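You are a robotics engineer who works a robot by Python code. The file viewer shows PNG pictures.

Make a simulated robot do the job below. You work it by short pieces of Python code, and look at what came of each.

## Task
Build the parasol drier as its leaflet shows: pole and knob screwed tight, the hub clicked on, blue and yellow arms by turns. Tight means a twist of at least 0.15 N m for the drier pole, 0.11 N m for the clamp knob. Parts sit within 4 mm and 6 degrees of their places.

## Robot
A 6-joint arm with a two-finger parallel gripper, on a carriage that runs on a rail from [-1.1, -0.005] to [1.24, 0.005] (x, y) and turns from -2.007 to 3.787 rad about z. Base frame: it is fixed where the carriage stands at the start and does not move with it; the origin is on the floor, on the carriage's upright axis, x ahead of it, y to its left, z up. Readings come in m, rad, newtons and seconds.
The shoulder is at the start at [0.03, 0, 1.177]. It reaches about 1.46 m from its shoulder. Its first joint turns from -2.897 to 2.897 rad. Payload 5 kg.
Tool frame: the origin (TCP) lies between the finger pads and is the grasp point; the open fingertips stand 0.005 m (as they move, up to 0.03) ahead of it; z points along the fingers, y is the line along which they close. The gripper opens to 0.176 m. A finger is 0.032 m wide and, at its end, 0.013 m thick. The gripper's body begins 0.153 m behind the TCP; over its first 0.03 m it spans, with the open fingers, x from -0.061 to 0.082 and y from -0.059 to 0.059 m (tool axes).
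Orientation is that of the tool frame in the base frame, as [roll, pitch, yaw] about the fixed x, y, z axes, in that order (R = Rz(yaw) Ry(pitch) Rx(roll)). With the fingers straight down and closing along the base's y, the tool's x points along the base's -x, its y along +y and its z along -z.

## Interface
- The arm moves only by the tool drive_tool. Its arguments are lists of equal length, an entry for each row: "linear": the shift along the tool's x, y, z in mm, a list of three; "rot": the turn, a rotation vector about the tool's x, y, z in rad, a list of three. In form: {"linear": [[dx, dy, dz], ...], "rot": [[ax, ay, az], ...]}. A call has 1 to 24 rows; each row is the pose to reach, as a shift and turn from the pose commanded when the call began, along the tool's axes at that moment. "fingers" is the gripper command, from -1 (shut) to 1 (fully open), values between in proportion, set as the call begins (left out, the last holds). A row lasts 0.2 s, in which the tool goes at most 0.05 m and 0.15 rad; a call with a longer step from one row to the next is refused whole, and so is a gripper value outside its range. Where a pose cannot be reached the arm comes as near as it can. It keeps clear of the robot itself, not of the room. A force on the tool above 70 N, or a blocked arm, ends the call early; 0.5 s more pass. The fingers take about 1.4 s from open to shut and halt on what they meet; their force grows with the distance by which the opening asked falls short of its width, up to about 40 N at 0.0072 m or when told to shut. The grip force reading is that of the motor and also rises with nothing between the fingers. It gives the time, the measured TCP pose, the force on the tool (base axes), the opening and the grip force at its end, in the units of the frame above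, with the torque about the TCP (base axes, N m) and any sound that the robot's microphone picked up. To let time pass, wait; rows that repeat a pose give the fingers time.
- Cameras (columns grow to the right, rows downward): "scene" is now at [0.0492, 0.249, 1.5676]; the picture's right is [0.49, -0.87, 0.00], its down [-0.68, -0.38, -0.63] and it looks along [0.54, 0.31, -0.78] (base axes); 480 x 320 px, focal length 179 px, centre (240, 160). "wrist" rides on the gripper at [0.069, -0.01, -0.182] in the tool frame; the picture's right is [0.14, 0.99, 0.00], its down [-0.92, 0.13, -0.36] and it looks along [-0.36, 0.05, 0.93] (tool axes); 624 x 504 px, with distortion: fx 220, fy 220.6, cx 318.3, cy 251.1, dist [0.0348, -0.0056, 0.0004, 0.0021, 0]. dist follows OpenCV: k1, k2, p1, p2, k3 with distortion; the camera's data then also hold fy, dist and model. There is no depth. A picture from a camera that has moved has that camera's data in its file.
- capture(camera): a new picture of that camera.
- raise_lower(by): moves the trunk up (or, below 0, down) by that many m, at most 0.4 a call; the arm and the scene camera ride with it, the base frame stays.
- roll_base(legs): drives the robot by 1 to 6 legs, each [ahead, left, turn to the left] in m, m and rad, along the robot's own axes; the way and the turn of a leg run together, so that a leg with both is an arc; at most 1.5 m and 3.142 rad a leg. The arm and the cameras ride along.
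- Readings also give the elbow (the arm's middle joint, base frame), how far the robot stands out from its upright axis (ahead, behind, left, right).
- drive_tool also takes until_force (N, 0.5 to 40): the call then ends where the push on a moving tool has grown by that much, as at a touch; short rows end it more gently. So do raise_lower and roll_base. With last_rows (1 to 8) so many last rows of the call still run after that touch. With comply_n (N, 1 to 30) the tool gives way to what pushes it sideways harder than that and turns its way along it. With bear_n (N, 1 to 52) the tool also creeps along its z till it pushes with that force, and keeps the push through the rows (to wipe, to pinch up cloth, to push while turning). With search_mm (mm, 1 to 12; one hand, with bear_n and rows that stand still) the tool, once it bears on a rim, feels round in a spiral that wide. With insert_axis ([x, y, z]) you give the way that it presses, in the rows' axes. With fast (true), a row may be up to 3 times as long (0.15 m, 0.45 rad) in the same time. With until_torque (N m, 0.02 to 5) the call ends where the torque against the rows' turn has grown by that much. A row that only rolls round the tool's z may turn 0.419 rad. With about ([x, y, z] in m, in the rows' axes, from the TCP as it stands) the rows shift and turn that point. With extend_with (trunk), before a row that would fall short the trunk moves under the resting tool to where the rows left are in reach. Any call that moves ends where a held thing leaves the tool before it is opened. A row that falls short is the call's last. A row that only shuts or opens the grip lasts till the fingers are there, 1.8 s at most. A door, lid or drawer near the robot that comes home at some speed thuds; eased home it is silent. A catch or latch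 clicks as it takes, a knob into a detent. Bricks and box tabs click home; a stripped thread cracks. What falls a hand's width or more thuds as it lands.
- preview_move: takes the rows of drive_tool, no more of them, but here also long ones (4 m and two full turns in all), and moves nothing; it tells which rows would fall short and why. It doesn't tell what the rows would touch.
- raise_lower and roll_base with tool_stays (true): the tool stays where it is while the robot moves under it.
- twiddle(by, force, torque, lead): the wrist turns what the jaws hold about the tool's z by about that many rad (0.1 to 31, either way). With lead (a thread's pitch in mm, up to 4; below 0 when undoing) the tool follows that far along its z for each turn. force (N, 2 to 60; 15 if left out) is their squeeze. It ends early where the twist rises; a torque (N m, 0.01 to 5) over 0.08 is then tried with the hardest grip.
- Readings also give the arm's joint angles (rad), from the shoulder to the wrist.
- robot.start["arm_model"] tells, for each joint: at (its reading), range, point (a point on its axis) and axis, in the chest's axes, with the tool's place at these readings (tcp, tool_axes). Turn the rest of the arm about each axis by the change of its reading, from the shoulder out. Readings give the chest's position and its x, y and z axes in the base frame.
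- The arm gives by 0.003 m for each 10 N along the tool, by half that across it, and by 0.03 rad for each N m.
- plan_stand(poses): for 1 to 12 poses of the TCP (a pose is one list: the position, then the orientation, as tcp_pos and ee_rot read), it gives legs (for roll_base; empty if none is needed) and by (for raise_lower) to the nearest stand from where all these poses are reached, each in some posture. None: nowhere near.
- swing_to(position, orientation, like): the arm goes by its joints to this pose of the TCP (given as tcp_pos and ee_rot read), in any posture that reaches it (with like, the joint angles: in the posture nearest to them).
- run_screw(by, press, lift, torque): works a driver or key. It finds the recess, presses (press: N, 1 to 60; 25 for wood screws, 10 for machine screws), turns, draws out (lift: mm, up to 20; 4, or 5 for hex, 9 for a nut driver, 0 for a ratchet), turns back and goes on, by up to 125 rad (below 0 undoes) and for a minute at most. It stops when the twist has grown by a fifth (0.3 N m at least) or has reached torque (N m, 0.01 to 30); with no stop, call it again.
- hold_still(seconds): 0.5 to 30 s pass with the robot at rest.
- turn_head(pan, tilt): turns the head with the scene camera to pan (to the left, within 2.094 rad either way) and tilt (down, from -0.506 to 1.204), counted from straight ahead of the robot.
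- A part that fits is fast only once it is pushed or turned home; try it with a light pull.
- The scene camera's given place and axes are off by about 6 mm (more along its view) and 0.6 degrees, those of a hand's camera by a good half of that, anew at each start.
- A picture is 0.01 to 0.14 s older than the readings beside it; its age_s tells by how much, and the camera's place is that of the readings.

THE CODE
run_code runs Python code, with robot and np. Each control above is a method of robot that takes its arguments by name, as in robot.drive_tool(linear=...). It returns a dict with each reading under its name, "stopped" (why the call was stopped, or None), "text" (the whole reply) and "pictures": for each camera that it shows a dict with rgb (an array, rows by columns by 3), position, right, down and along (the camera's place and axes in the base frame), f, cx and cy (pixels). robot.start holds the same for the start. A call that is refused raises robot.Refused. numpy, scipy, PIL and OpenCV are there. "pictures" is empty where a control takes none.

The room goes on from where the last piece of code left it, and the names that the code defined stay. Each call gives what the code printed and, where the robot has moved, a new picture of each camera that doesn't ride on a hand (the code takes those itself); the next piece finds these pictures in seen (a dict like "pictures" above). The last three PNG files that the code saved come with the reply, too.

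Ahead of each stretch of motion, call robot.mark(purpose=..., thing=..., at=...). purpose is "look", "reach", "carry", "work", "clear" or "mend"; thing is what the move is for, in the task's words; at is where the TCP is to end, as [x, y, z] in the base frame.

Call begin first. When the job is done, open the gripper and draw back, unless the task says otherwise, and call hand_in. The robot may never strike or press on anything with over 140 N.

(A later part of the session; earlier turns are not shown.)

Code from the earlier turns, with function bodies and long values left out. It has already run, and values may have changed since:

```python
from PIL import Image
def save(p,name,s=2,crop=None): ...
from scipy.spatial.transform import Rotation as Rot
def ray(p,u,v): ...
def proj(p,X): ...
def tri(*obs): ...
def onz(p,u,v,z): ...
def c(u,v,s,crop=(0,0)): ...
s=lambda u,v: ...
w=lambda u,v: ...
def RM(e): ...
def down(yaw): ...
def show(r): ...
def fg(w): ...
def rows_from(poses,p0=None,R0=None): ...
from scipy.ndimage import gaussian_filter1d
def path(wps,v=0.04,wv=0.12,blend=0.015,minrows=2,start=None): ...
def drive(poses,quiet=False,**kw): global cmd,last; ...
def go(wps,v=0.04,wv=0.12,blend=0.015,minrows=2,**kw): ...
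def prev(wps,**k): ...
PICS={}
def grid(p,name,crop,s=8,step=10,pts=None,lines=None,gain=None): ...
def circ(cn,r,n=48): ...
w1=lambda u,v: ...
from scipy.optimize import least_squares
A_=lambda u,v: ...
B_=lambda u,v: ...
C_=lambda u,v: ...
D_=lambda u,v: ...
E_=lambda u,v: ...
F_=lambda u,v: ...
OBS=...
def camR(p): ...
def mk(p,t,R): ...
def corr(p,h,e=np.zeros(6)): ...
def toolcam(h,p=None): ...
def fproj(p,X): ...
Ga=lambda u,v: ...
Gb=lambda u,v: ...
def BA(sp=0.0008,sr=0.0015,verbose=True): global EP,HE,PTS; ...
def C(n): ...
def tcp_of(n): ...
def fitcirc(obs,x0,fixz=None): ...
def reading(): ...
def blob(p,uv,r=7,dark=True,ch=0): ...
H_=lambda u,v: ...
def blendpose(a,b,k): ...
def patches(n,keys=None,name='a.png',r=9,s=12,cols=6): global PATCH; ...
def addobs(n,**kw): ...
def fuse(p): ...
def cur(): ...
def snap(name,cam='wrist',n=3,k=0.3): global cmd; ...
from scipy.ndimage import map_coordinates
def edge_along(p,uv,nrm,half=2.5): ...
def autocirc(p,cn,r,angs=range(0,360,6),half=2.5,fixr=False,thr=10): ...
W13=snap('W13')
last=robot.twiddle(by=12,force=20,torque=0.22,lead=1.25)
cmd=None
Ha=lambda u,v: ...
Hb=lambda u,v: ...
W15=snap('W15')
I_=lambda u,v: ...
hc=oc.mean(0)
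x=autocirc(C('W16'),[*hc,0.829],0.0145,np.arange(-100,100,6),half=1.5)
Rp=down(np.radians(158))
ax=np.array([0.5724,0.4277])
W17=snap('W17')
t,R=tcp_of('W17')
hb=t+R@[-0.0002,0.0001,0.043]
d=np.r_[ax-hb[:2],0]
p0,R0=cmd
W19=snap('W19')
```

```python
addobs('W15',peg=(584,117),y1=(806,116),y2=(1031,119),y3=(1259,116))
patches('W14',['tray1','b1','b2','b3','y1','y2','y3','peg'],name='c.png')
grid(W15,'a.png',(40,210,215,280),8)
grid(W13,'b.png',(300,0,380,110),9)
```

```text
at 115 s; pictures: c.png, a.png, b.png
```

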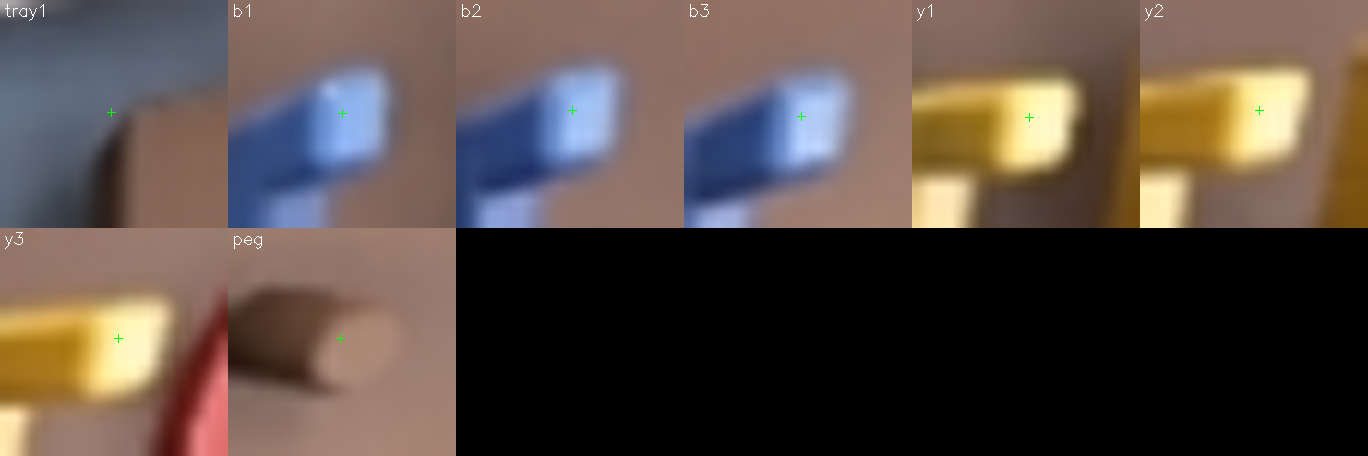

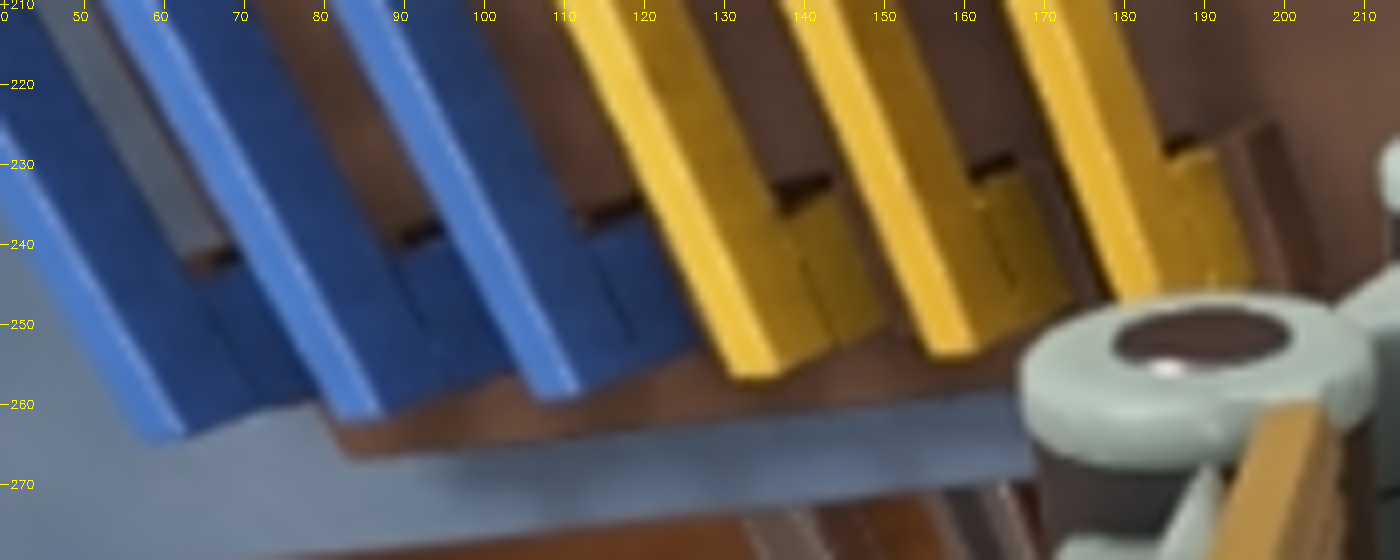

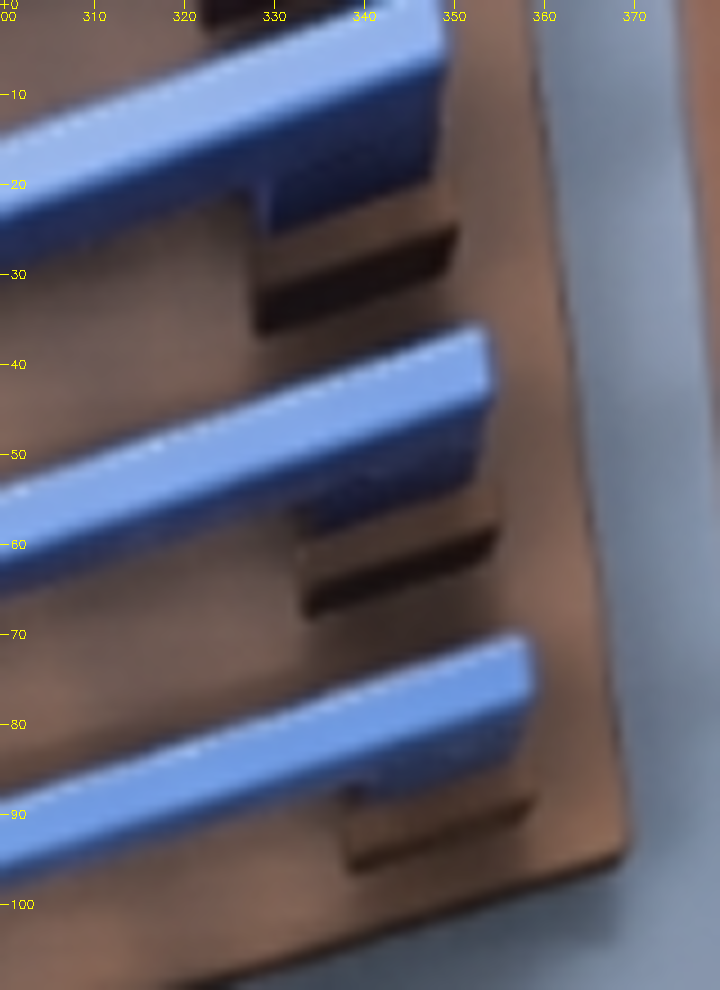

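```python
addobs('W14',tray1=(134,108),b1=(355,115),b2=(588,114),b3=(817,118),y1=(1046,122),y2=(1276,115),y3=(135,345),peg=(358,349))
J_=lambda u,v:c(u,v,8,(40,210));K_=lambda u,v:c(u,v,9,(300,0));L_=lambda u,v:c(u,v,9,(395,200))
OBS.update({
'eb1':{'W15':J_(166,442),'W13':K_(532,663),'W14':L_(270,543)},
'eb2':{'W15':J_(360,421),'W13':K_(490,358),'W14':L_(457,517)},
'eb3':{'W15':J_(559,399),'W14':L_(646,492),'W2':B_(136,1086)},
'ey1':{'W15':J_(758,377),'W14':L_(841,469),'W2':B_(250,1098)},
'ey2':{'W15':J_(952,355),'W14':L_(1037,444),'W2':B_(365,1108)},
'ey3':{'W14':L_(1240,417),'W2':B_(478,1118),'W7':c(1181,735,4,(230,130))},
'tray3':{'W15':J_(351,462),'W13':K_(632,847),'W14':L_(103,562)},
'tray4':{'W15':c(1154,981,4),'W7':c(1402,756,4,(230,130)),'W17':c(1104,398,2)},
})
BA(0.0006,0.001,False)
for k in ('eb1','eb2','eb3','ey1','ey2','ey3','tray1','tray2','tray3','tray4','tabc','stud'): print(k,PTS[k],PTS.get(k[1:]),max(np.abs(fproj(C(n),PTS[k])[0]-uv).max() for n,uv in OBS[k].items()).round(1))
def ony(p,u,v,y):
    o,d=ray(p,u,v);return o+d*(y-o[1])/d[1]
y=PTS['ey1'][1]+0.003
for q in ((782,372),(838,345),(885,325),(780,220),(832,200)): print(ony(C('W15'),*J_(*q),y))
```

```text
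cost 50.42518220048497 191 h [ 0.0015 -0.0008 -0.0026 -0.0017 -0.0072  0.0065] sd [0.0002 0.0006 0.001  0.0013 0.0009 0.0009]
F [[ 0.0157  0.0648  0.0188]
 [ 0.0157  0.0711 -0.0709]] cam in tool [ 0.0706 -0.0084 -0.184 ]
eb1 [0.6537 0.5735 0.8237] [0.4682 0.5734 0.8349] 0.3
eb2 [0.6535 0.6023 0.8239] [0.4681 0.6022 0.8349] 0.1
eb3 [0.6535 0.6314 0.8236] [0.468  0.631  0.8351] 0.2
ey1 [0.6536 0.6605 0.8237] [0.5228 0.6601 0.8352] 0.2
ey2 [0.6534 0.6892 0.8237] [0.5228 0.6889 0.8352] 0.2
ey3 [0.6533 0.7183 0.8233] [0.5225 0.7178 0.8352] 0.3
tray1 [0.3823 0.5573 0.7909] None 0.6
tray2 [0.3808 0.8362 0.7897] None 0.7
tray3 [0.6705 0.5581 0.7909] None 0.2
tray4 [0.6685 0.8335 0.7949] None 0.6
tabc [0.6918 0.3237 0.7792] None 0.2
stud [0.5723 0.4278 0.8189] None 0.3
[0.6533 0.6635 0.8228]
[0.6534 0.6635 0.8121]
[0.6538 0.6635 0.8026]
[0.6335 0.6635 0.8126]
[0.6335 0.6635 0.8026]
at 115 s; pictures: none, as the robot has not moved
```

```python
Y=lambda d:down(np.radians(d))
p0,R0=cmd
robot.mark(purpose='clear',thing='hub',at=(p0+[0,0,0.07]).tolist())
drive([(p0,R0)]*2+path([(p0+[0,0,0.07],Y(160))],start=cmd),fingers=fg(0.10),quiet=True)
W20=snap('W20');grid(W20,'a.png',(260,165,380,285),8)
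GX=0.6065;GZ=0.8395
ARMY={k:0.75*PTS['e'+k][1]+0.25*PTS[k][1] for k in ('b1','b2','b3','y1','y2','y3')}
robot.mark(purpose='reach',thing='blue arm',at=[GX,ARMY['b1'],GZ])
go([([0.595,0.53,1.085],Y(250)),([GX,ARMY['b1'],1.03],Y(305)),([GX,ARMY['b1'],0.91],Y(360)),([GX,ARMY['b1'],0.868],Y(360))],wv=0.145,v=0.045,blend=0.01,fingers=fg(0.016))
W21=snap('W21');grid(W21,'b.png',(160,130,480,370),4,pts=fproj(C('W21'),np.array(list(PTS.values()))))
```

```text
W20 tcp [0.572  0.4288 1.085 ] z axis [-0.0061 -0.0049] yaw 2.7903 ('err', array([0.0003, 0.0013, 0.0008]), array([-0.0049,  0.0061, -0.0022]))
{'clock': 124.2, 'tcp_pos': [0.6054, 0.5745, 0.8689], 'ee_rot': [3.137, 0.005, 0.0], 'force': [-0.5, -0.7, -0.1], 'ft_torque': [0.06, -0.01, 0.0], 'opening': 0.0159, 'grip_force': 0.0, 'joint angles': [-0.785, 0.855, 0.0, 1.707, -0.003, 0.586, -2.354], 'stopped': None}
  >> joints allow a turn about the tool's z of: [5.236, -0.524]
W21 tcp [0.6052 0.574  0.8687] z axis [-0.0042 -0.0047] yaw 0.0003 ('err', array([-0.0013,  0.0006,  0.0007]), array([-0.0047,  0.0042,  0.0003]))
at 124 s; pictures: scene, a.png, b.png
```

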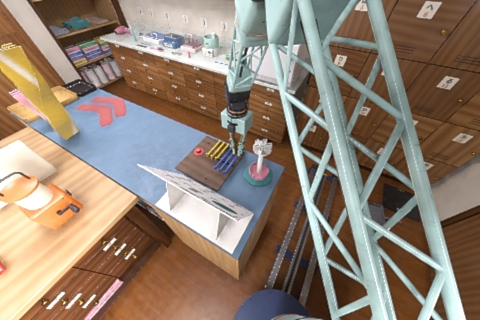

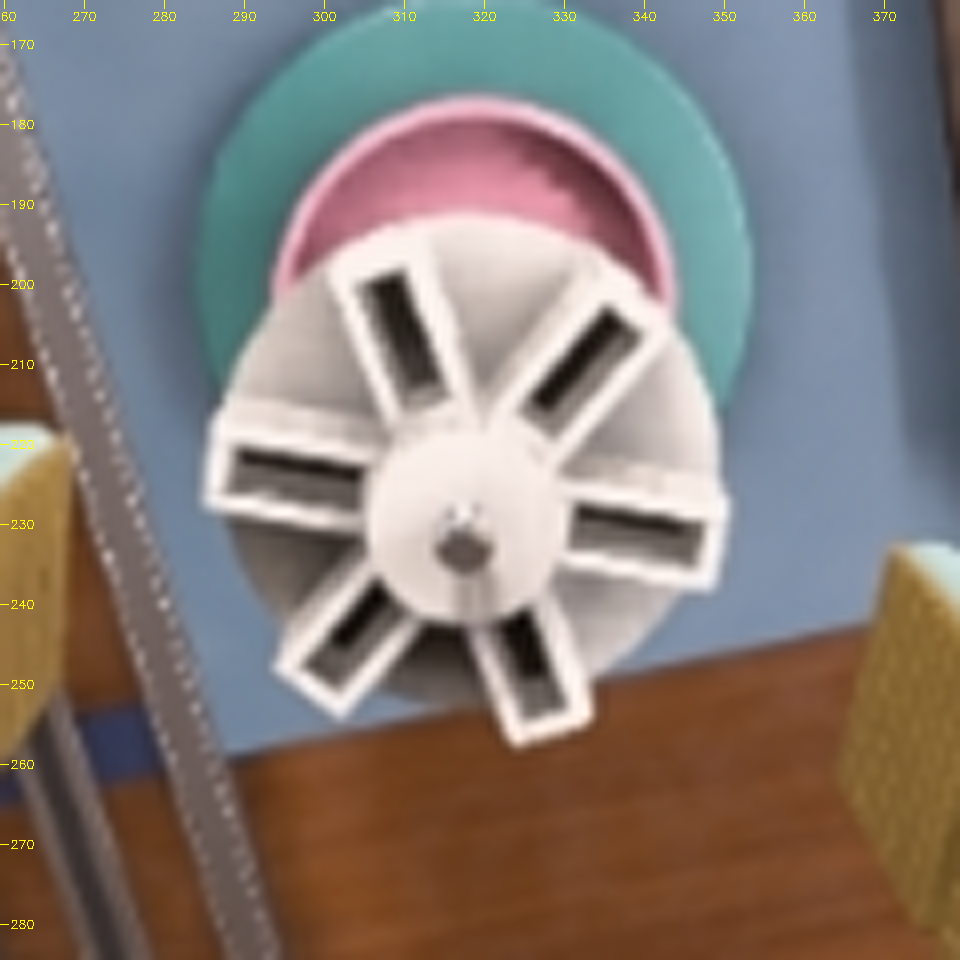

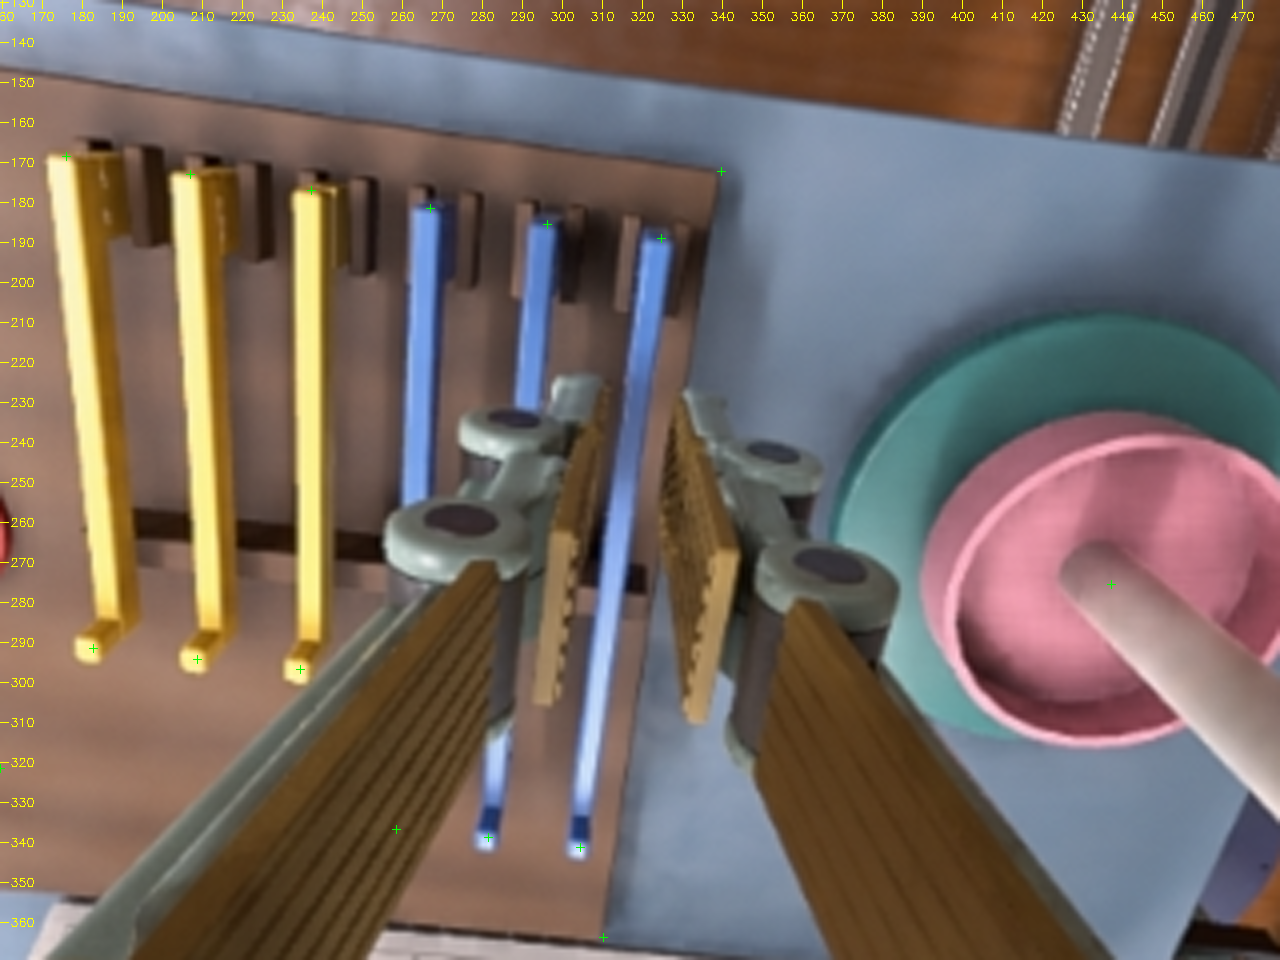

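```python
M_=lambda u,v:c(u,v,4,(160,130))
for k,uv in dict(eb1=(657,237),eb2=(544,222),eb3=(426,206),ey1=(307,190),ey2=(185,173),ey3=(61,155),y1=(297,671),y2=(193,661),y3=(88,650),b1=(577,849),b2=(485,840),tray3=(719,170),tray1=(602,939)).items(): OBS[k]['W21']=M_(*uv)
BA(0.0006,0.001,False);print(tcp_of('W21')[0],cmd[0],PTS['eb1'],PTS['b1'],PTS['stud'])
ARMY={k:0.75*PTS['e'+k][1]+0.25*PTS[k][1] for k in ('b1','b2','b3','y1','y2','y3')}
cmd=blendpose(cmd,tcp_of('W21'),0.3)
go([([GX,ARMY['b1'],GZ],Y(0))],v=0.015,quiet=True)
drive([cmd]*2,fingers=-1)
W22=snap('W22');grid(W22,'a.png',(270,170,370,370),6,pts=fproj(C('W22'),np.array(list(PTS.values()))))
```

```text
cost 54.374166669085994 217 h [ 0.0015 -0.0006 -0.0026 -0.001  -0.0071  0.0066] sd [0.0002 0.0005 0.001  0.0009 0.0009 0.0008]
F [[ 0.0157  0.0647  0.0186]
 [ 0.0156  0.071  -0.0712]] cam in tool [ 0.0704 -0.0084 -0.184 ]
[0.6052 0.5735 0.8679] [0.6061 0.5736 0.8682] [0.6538 0.5737 0.8237] [0.4682 0.5735 0.8351] [0.5723 0.4279 0.8189]
{'clock': 126.2, 'tcp_pos': [0.6066, 0.5733, 0.8389], 'ee_rot': [3.138, 0.0, 0.0], 'force': [0.5, -0.8, 0.2], 'ft_torque': [-0.02, -0.03, -0.01], 'opening': 0.0068, 'grip_force': 39.8, 'joint angles': [-0.784, 0.89, 0.0, 1.709, -0.003, 0.548, -2.354], 'stopped': None}
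  >> mean force: [0.02, -0.1, 0.9]
  >> joints allow a turn about the tool's z of: [5.236, -0.524]
W22 tcp [0.6059 0.5737 0.8388] z axis [-0.0015 -0.0035] yaw -0.0005 ('err', array([-0.0006,  0.0001, -0.0007]), array([-0.0035,  0.0015, -0.0005]))
at 126 s; pictures: scene, a.png
```

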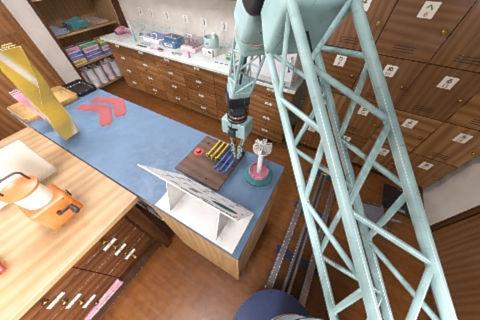

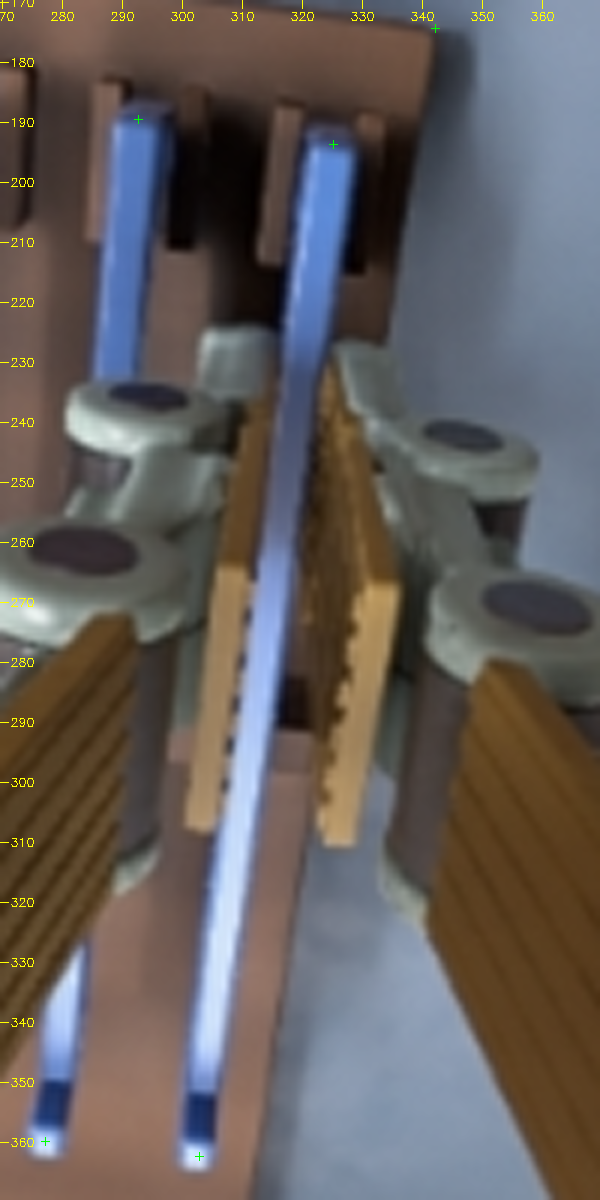

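```python
HUB=dict(c=np.array([0.5723,0.4279]),th=np.radians(8),z=1.0074,ri=0.016,ro=0.037,hw=0.004)
def slotrect(H,k):
    a=H['th']+k*np.pi/3;d=np.array([np.cos(a),np.sin(a),0]);n=np.array([-d[1],d[0],0]);o=np.r_[H['c'],H['z']]
    return np.array([o+d*r+n*s*H['hw'] for r,s in ((H['ri'],-1),(H['ro'],-1),(H['ro'],1),(H['ri'],1),(H['ri'],-1))])
def sedge(L,uv,nrm,half):
    ts=np.arange(-half-1,half+1.01,0.25)
    pr=map_coordinates(L,[uv[1]+ts*nrm[1],uv[0]+ts*nrm[0]],order=1)
    g=gaussian_filter1d(pr,2,order=1,mode='nearest')*4
    i=4+np.argmax(g[4:-4]);sl=slice(i-3,i+4);wt=np.clip(g[sl]-0.6*g[i],1e-9,None)
    return uv+nrm*(wt@ts[sl])/wt.sum(),g[i]
def fithub(p,H0,slots=range(6),free=False,verbose=True,coarse=True):
    H=dict(H0);L=p['rgb'].astype(float).min(2)
    def samples(H):
        S=[]
        for k in slots:
            a=H['th']+k*np.pi/3;d=np.array([np.cos(a),np.sin(a),0]);n=np.array([-d[1],d[0],0]);o=np.r_[H['c'],H['z']]
            for r in np.linspace(0.021,0.0345,7):
                for s in (-1,1): S.append((k,s,o+d*r+n*s*H['hw'],n*s))
            for l in (-0.002,-0.001,0,0.001,0.002):
                S.append((k,2,o+d*H['ro']+n*l,d))
        return S
    if coarse:
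        S=samples(H);X=np.array([s[2] for s in S]);N=np.array([s[3] for s in S]);o=np.r_[H['c'],H['z']];best=None
        for da in np.radians(np.arange(-12,12.1,2)):
            Rz=Rot.from_rotvec([0,0,da]).as_matrix();X1=(X-o)@Rz.T+o;N1=N@Rz.T
            for dx in np.arange(-0.005,0.0051,0.001):
                for dy in np.arange(-0.005,0.0051,0.001):
                    a=fproj(p,X1+[dx,dy,0]+N1*0.0012);b=fproj(p,X1+[dx,dy,0]-N1*0.0012)
                    sc=np.clip(map_coordinates(L,a.T[::-1],order=1)-map_coordinates(L,b.T[::-1],order=1),-80,80).mean()
                    if best is None or sc>best[0]: best=(sc,da,dx,dy)
        H['th']+=best[1];H['c']=H['c']+best[2:]
    for half in (1.75,1.25):
        D=[]
        for k,ty,X,N in samples(H):
            uv,uv2=fproj(p,[X,X+N*1e-4]);e,g=sedge(L,uv,(uv2-uv)/np.linalg.norm(uv2-uv),half)
            if g>12: D.append((k,ty,*onz(p,*e,H['z'])[:2]))
        D=np.array(D)
        def res(x):
            a=x[2]+D[:,0]*np.pi/3;q=D[:,2:]-x[:2];r=q[:,0]*np.cos(a)+q[:,1]*np.sin(a);l=-q[:,0]*np.sin(a)+q[:,1]*np.cos(a)
            return np.r_[np.where(D[:,1]==2,r-x[3],l*D[:,1]-x[4]),(x[3]-H0['ro'])*0.3,(x[4]-H0['hw'])*0.3]
        so=least_squares(res,[*H['c'],H['th'],H['ro'],H['hw']],loss='cauchy',f_scale=0.0003,x_scale=[1e-3,1e-3,.03,1e-3,1e-3])
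        H['c']=so.x[:2];H['th']=so.x[2]
    if verbose: print('hub c',H['c'],'th',np.degrees(H['th']).round(2),'ro,hw',so.x[3:],'n',len(D),'med',np.median(np.abs(so.fun)).round(5))
    return H
for n in ('W15','W16'): fithub(C(n),dict(HUB,c=hc,th=np.radians(16),z=0.8174))
H19=fithub(C('W19'),HUB);H20=fithub(C('W20'),HUB)
a=grid(W20,None,(275,185,360,265),8,lines=[fproj(C('W20'),slotrect(H20,k)) for k in range(6)])
b=grid(W19,None,(275,205,365,285),8,lines=[fproj(C('W19'),slotrect(H19,k)) for k in range(6)])
Image.fromarray(np.hstack([a,b])).save('a.png')
```

```text
hub c [0.6498 0.8768] th 15.9 ro,hw [0.0366 0.0037] n 114 med 0.00011
hub c [0.6499 0.8764] th 16.06 ro,hw [0.0367 0.0038] n 114 med 8e-05
hub c [0.572  0.4277] th 7.88 ro,hw [0.0368 0.0038] n 114 med 8e-05
hub c [0.572  0.4277] th 7.79 ro,hw [0.0366 0.0037] n 114 med 8e-05
at 126 s; pictures: a.png
```

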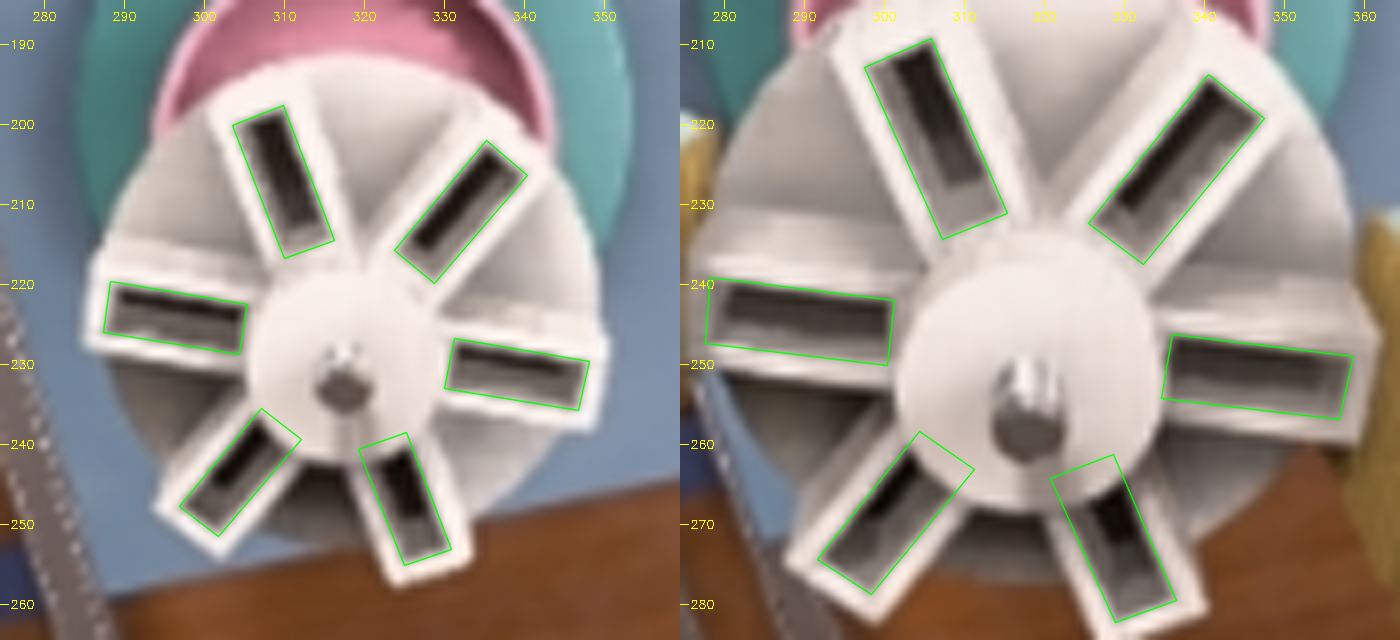

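```python
HUB.update(c=np.array([0.5721,0.4278]),th=np.radians(7.8))
def inhand(n,ztop,col):
    p=toolcam(HE,PICS[n]);im=p['rgb'].astype(float)
    L=im[...,2] if col=='b' else (im[...,0]+im[...,1])/2
    Lc=im[...,2]-im[...,0] if col=='b' else im[...,0]-im[...,2]
    xs=[]
    for y in (-0.001,0,0.001):
        uv,uv2=fproj(p,[[0.0475,y,ztop],[0.0474,y,ztop]]);e,g=sedge(L,uv,(uv2-uv)/np.linalg.norm(uv2-uv),2.5);xs.append(onz(p,*e,ztop)[0])
    ys=[]
    for x in (0.043,0.04,0.037,0.034):
        r=[]
        for s in (-1,1):
            uv,uv2=fproj(p,[[x,s*0.0035,ztop],[x,s*0.0034,ztop]]);e,g=sedge(L,uv,(uv2-uv)/np.linalg.norm(uv2-uv),2);r.append(onz(p,*e,ztop)[1])
        ys.append(r)
    print('end x',np.round(xs,4),'sides',np.mean(ys,0))
    return np.mean(xs),np.mean(ys)
ztop=tcp_of('W22')[0][2]-0.8237;xe,yc=inhand('W22',ztop,'b')
TAB=np.array([xe-0.010,0,ztop+0.0332]);print(TAB)
def slotpose(H,k,TAB,h,out=0):
    a=H['th']+k*np.pi/3;R=down(a-np.pi);X=np.r_[H['c']+(0.0265+out)*np.array([np.cos(a),np.sin(a)]),H['z']+h]
    return X-R@TAB,R
def check(n,k,slots,name='a.png'):
    H=fithub(C(n),HUB,slots);t,R=tcp_of(n);X=t+R@TAB;a=H['th']+k*np.pi/3;d=np.array([np.cos(a),np.sin(a)]);q=X[:2]-H['c']
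    yaw=np.arctan2(-R[1,0],-R[0,0])
    print('radial %.2f lateral %.2f height %.2f mm; yaw err %.2f deg'%((q@d-0.0265)*1e3,(q@[-d[1],d[0]])*1e3,(X[2]-H['z'])*1e3,np.degrees((yaw-a+np.pi)%(2*np.pi)-np.pi)))
    rect=lambda z:np.array([t+R@[TAB[0]+sx*0.01,sy*0.0035,z] for sx,sy in ((-1,-1),(1,-1),(1,1),(-1,1),(-1,-1))])
    cr=(275,130,385,240)
    Image.fromarray(np.hstack([grid(PICS[n],None,cr,5),grid(PICS[n],None,cr,5,lines=[fproj(C(n),slotrect(H,j)) for j in slots]+[fproj(C(n),rect(TAB[2]-0.0332))])])).save(name)
    return H
p0,R0=cmd;tg,Rt=slotpose(HUB,4,TAB,0.007,0.001)
robot.mark(purpose='carry',thing='blue arm',at=(tg-[0,0,0.029]).tolist())
go([(p0+[0,0,0.07],Y(0)),(p0+[0,-0.01,0.265],Y(-125)),([tg[0],tg[1],1.10],Rt),(tg,Rt)],wv=0.145,v=0.04,blend=0.008)
W23=snap('W23');H=check('W23',4,[0,1,2,3,5]);save(W23,'b.png',2)
```

```text
end x [0.0475 0.0473 0.0472] sides [-0.0038  0.0033]
[0.0373 0.     0.0483]
{'clock': 135.1, 'tcp_pos': [0.5479, 0.3677, 1.0623], 'ee_rot': [3.138, 0.001, 1.192], 'force': [0.2, -0.1, 0.0], 'ft_torque': [0.01, -0.09, -0.02], 'opening': 0.0068, 'grip_force': 39.3, 'joint angles': [-0.62, 0.44, 0.0, 2.059, -0.007, 0.641, 2.574], 'stopped': None}
  >> joints allow a turn about the tool's z of: [0.349, -5.585]
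W23 tcp [0.5473 0.3672 1.0626] z axis [ 0.0016 -0.0023] yaw 1.1921 ('err', array([-0.0003, -0.0006, -0.0001]), array([-0.0023, -0.0016,  0.0088]))
hub c [0.572  0.4274] th 7.92 ro,hw [0.0369 0.0035] n 95 med 8e-05
radial 1.32 lateral -0.45 height 6.85 mm; yaw err 0.38 deg
at 135 s; pictures: scene, a.png, b.png
```

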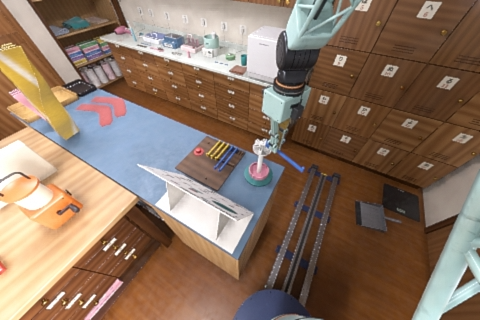

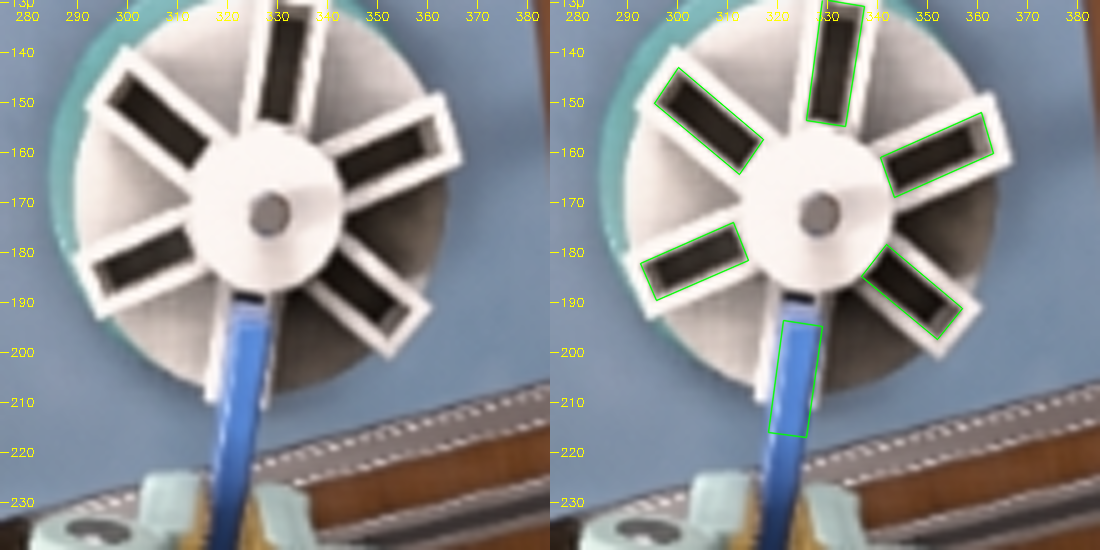

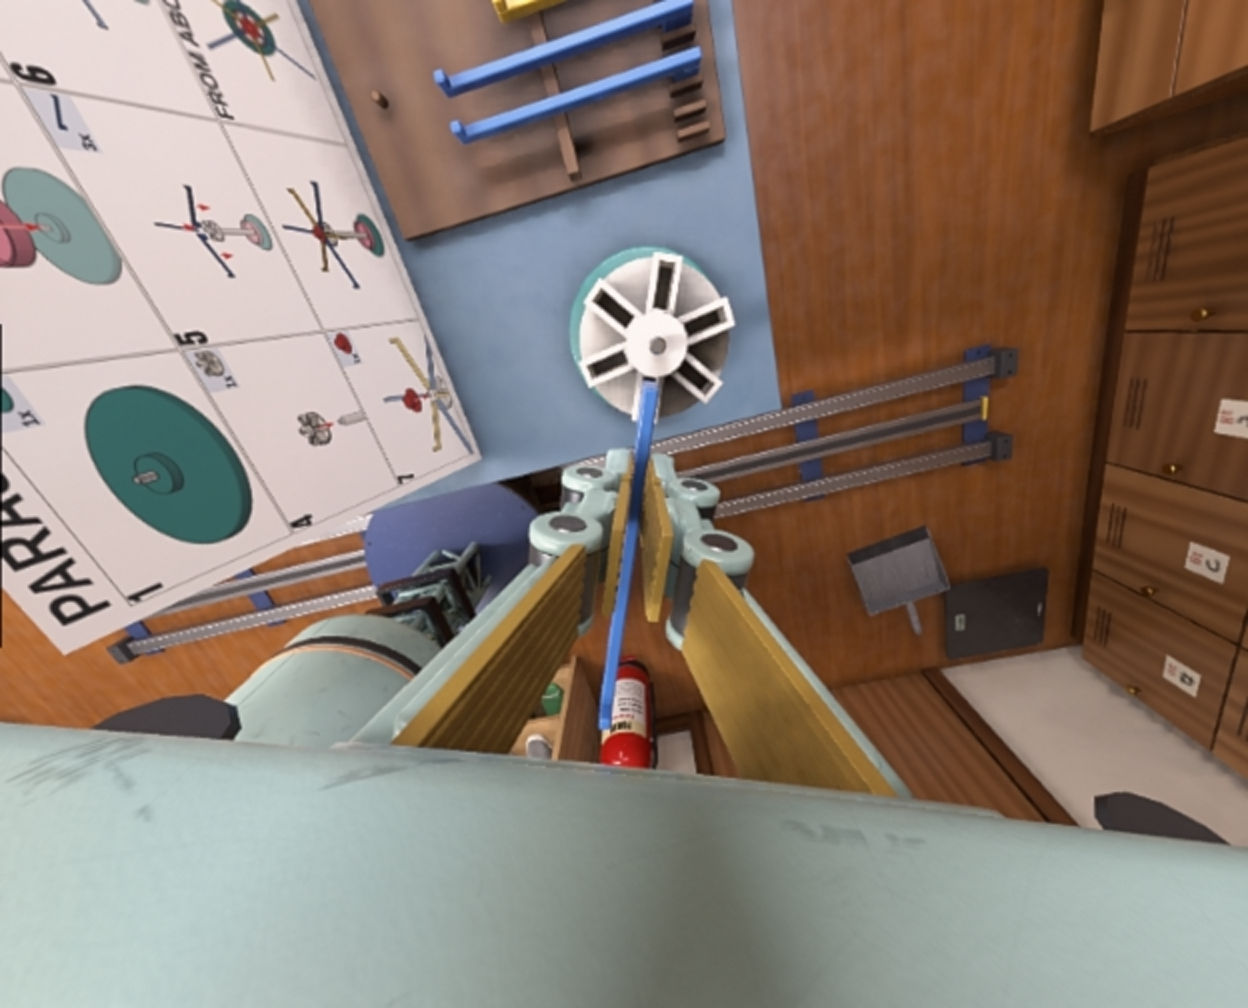

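```python
def aim(n,H,k,h,gain=1.0,out=0):
    t,R=tcp_of(n);tg,Rt=slotpose(H,k,TAB,h,out);p0,R0=cmd
    dR=Rot.from_rotvec(0.6*Rot.from_matrix(Rt@R.T).as_rotvec()).as_matrix()
    d=(tg+Rt@TAB)-(t+R@TAB);d[:2]*=gain
    R1=dR@R0;return p0+R0@TAB+d-R1@TAB,R1
go([aim('W23',H,4,0.002)],v=0.005,quiet=True)
W24=snap('W24');H=check('W24',4,[0,1,2,3,5])
```

```text
W24 tcp [0.549  0.3686 1.057 ] z axis [-0.0019  0.0056] yaw 1.1824 ('err', array([ 0.0007, -0.    , -0.0007]), array([0.0049, 0.0014, 0.0005]))
hub c [0.572  0.4276] th 7.87 ro,hw [0.0367 0.0035] n 95 med 5e-05
radial -0.80 lateral 0.87 height 1.51 mm; yaw err -0.12 deg
at 136 s; pictures: scene, a.png
```

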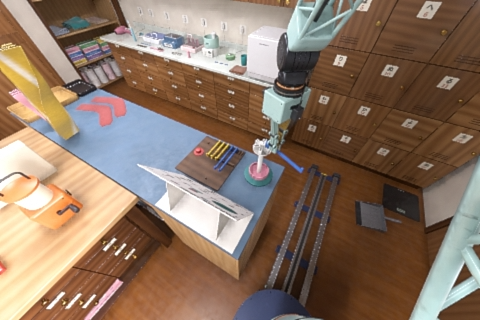

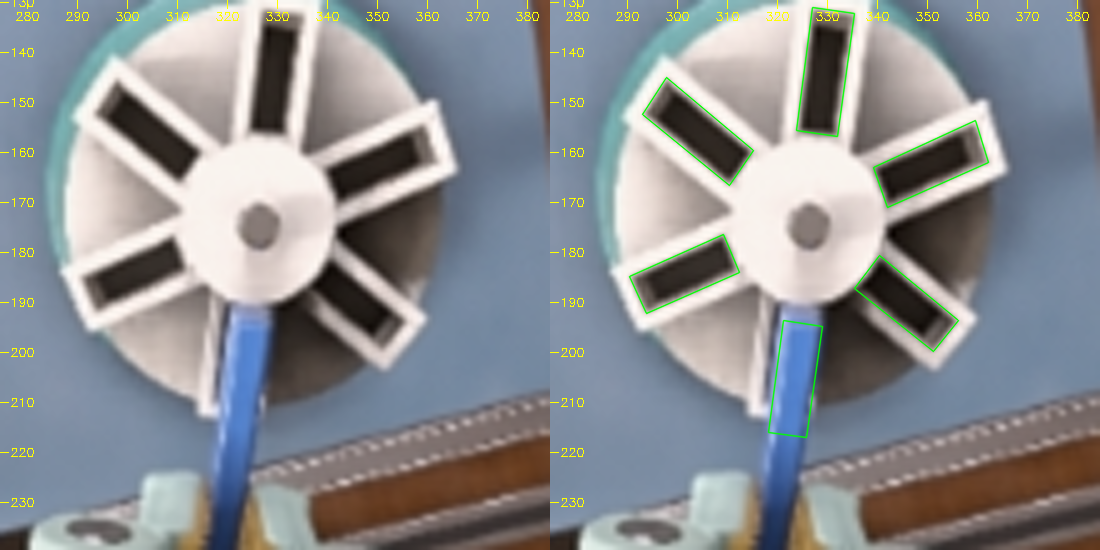

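```python
p1,R1=aim('W24',H,4,0.001,0.6)
drive([(p1-[0,0,z],R1) for z in (0,0.002,0.004,0.007,0.011,0.015,0.019,0.022,0.024,0.026,0.028)],until_force=5)
W25=snap('W25');H=check('W25',4,[0,1,2,3,5]);inhand('W25',ztop,'b')
```

```text
{'clock': 138.4, 'tcp_pos': [0.5484, 0.3671, 1.0344], 'ee_rot': [-3.138, -0.004, 1.183], 'force': [-0.4, -0.1, 1.4], 'ft_torque': [0.03, -0.01, 0.01], 'opening': 0.0068, 'grip_force': 39.1, 'joint angles': [-0.614, 0.475, 0.0, 2.079, 0.009, 0.586, 2.564], 'stopped': "stopped in row 10: the force on the tool changed by as much as was asked; the commanded pose now lies on the row's line, as far along as the tool got"}
  >> joints allow a turn about the tool's z of: [0.349, -5.585]
  >> stopped in row 10: the force on the tool changed by as much as was asked; the commanded pose now lies on the row's line, as far along as the tool got
W25 tcp [0.5481 0.3675 1.0344] z axis [-0.0029  0.005 ] yaw 1.1837 
hub c [0.5716 0.4272] th 7.87 ro,hw [0.0368 0.0035] n 95 med 6e-05
radial 0.22 lateral 0.49 height -21.11 mm; yaw err -0.05 deg
end x [0.0475 0.0475 0.0475] sides [-0.0034  0.003 ]
at 138 s; pictures: scene, a.png
```

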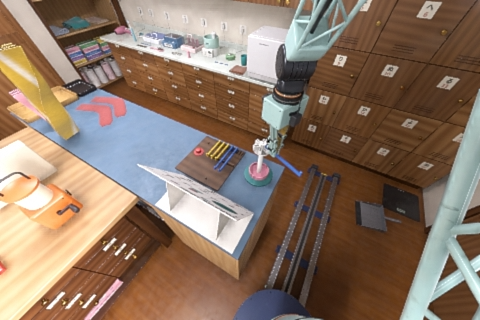

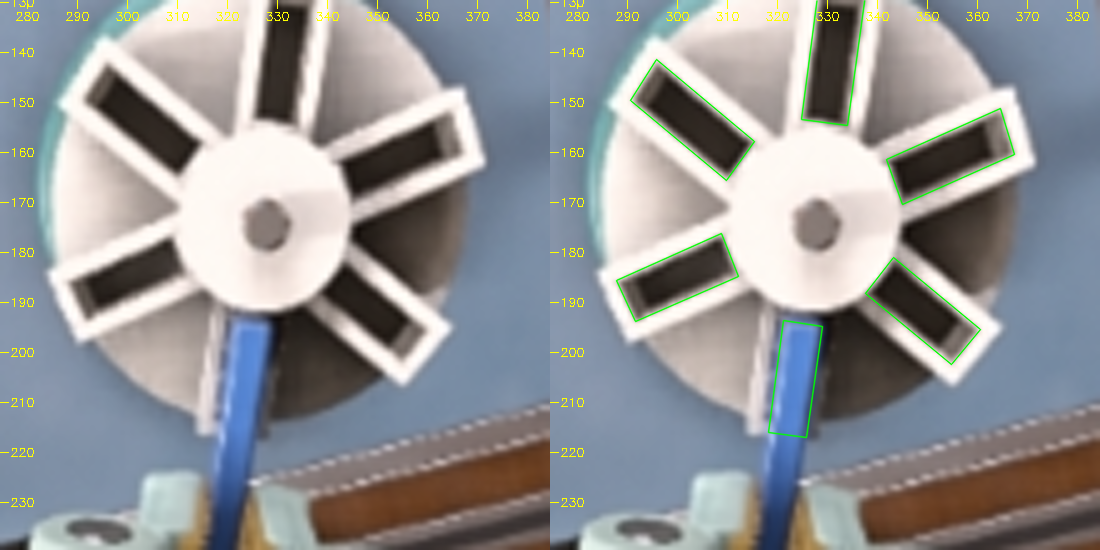

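```python
p0,R0=cmd
robot.mark(purpose='work',thing='blue arm',at=p0.tolist())
drive([(p0-[0,0,z],R0) for z in (0.0015,0.003,0.003,0.003)])
W26=snap('W26',k=0);H=check('W26',4,[0,1,2,3,5])
```

```text
{'clock': 139.3, 'tcp_pos': [0.5483, 0.367, 1.0342], 'ee_rot': [3.138, -0.007, 1.187], 'force': [-1.1, -0.5, 9.0], 'ft_torque': [0.24, -0.09, -0.01], 'opening': 0.0068, 'grip_force': 39.0, 'joint angles': [-0.616, 0.473, 0.0, 2.082, 0.002, 0.579, 2.571], 'stopped': None}
  >> mean force: [-0.59, -0.3, 7.92]
  >> joints allow a turn about the tool's z of: [0.349, -5.585]
W26 tcp [0.5481 0.3675 1.0343] z axis [0.004  0.0053] yaw 1.1859 ('err', array([ 0.    , -0.    ,  0.0029]), array([ 0.0003, -0.007 ,  0.0021]))
hub c [0.5718 0.4272] th 7.91 ro,hw [0.0368 0.0035] n 95 med 7e-05
radial 0.14 lateral 0.57 height -21.08 mm; yaw err 0.03 deg
at 139 s; pictures: scene, a.png
```

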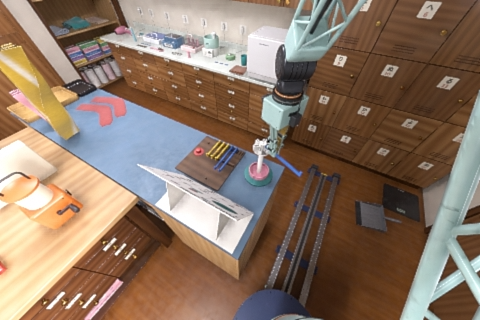

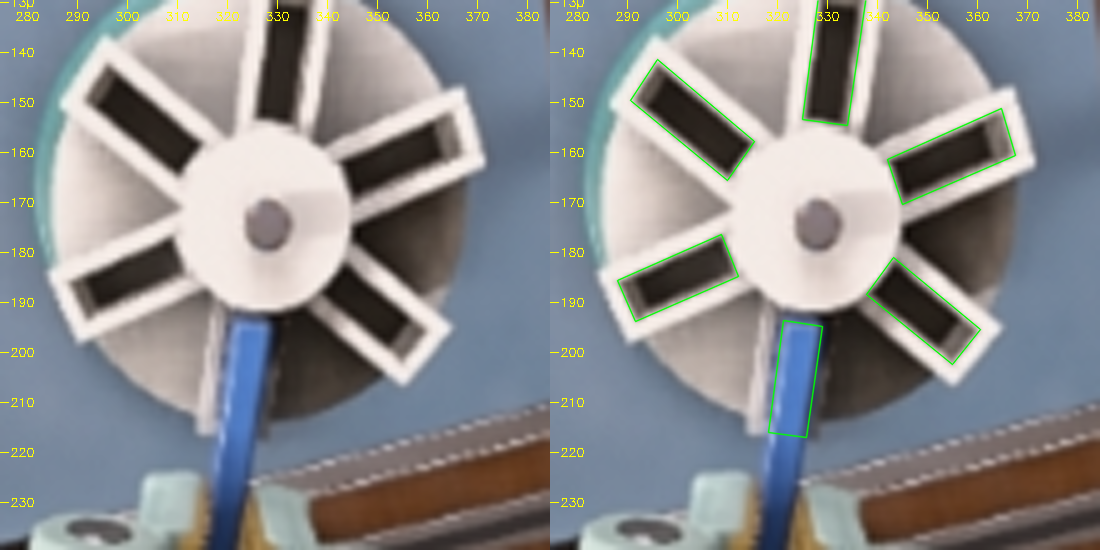

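```python
def release(p0,R0,thing,up=0.05):
    robot.mark(purpose='clear',thing=thing,at=(p0+[0,0,up]).tolist())
    drive([(p0,R0)]*3+path([(p0+[0,0,up],R0)],start=(p0,R0)),fingers=fg(0.016),quiet=True)
def reach(key,yaw0):
    y=ARMY[key];thing=('blue' if key[0]=='b' else 'yellow')+' arm'
    robot.mark(purpose='reach',thing=thing,at=[GX,y,GZ]);z=cmd[0][2]
    go([([GX,y,z-0.005],Y(yaw0*0.4)),([GX,y,0.905],Y(0)),([GX,y,0.865],Y(0))],wv=0.145,v=0.045,blend=0.01,quiet=True)
release(p0,R0,'blue arm')
W27=snap('W27');fithub(C('W27'),HUB,[0,1,2,3,5])
def armline(H,k,L):
    a=H['th']+k*np.pi/3;d=np.array([np.cos(a),np.sin(a),0]);o=np.r_[H['c'],1.0193]
    return np.array([o+d*0.0165,o+d*(0.0165+L),o+d*(0.0165+L)+[0,0,0.0113]])
reach('b2',-292)
W28=snap('W28');show(last)
grid(W27,'a.png',(240,130,400,380),4,pts=fproj(C('W27'),armline(HUB,4,0.1855)))
grid(W28,'b.png',(180,150,400,370),4,pts=fproj(C('W28'),np.array(list(PTS.values()))))
```

```text
W27 tcp [0.5487 0.3674 1.086 ] z axis [-0.0008  0.0023] yaw 1.1859 ('err', array([ 0.0007, -0.0001,  0.0016]), array([-0.0027, -0.0021,  0.0022]))
hub c [0.5723 0.4274] th 7.91 ro,hw [0.0368 0.0035] n 95 med 7e-05
W28 tcp [0.606  0.603  0.8638] z axis [-0.0012 -0.0043] yaw -0.0014 ('err', array([-0.0005,  0.0006, -0.0012]), array([-0.0043,  0.0012, -0.0014]))
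{'clock': 149.5, 'tcp_pos': [0.6069, 0.6025, 0.8639], 'ee_rot': [3.137, 0.0, -0.001], 'force': [-0.4, -0.5, 0.3], 'ft_torque': [0.03, -0.06, 0.01], 'opening': 0.0158, 'grip_force': 0.1, 'joint angles': [-0.808, 0.88, 0.0, 1.649, -0.005, 0.618, -2.328], 'stopped': None}
  >> joints allow a turn about the tool's z of: [5.236, -0.698]
at 149 s; pictures: scene, a.png, b.png
```

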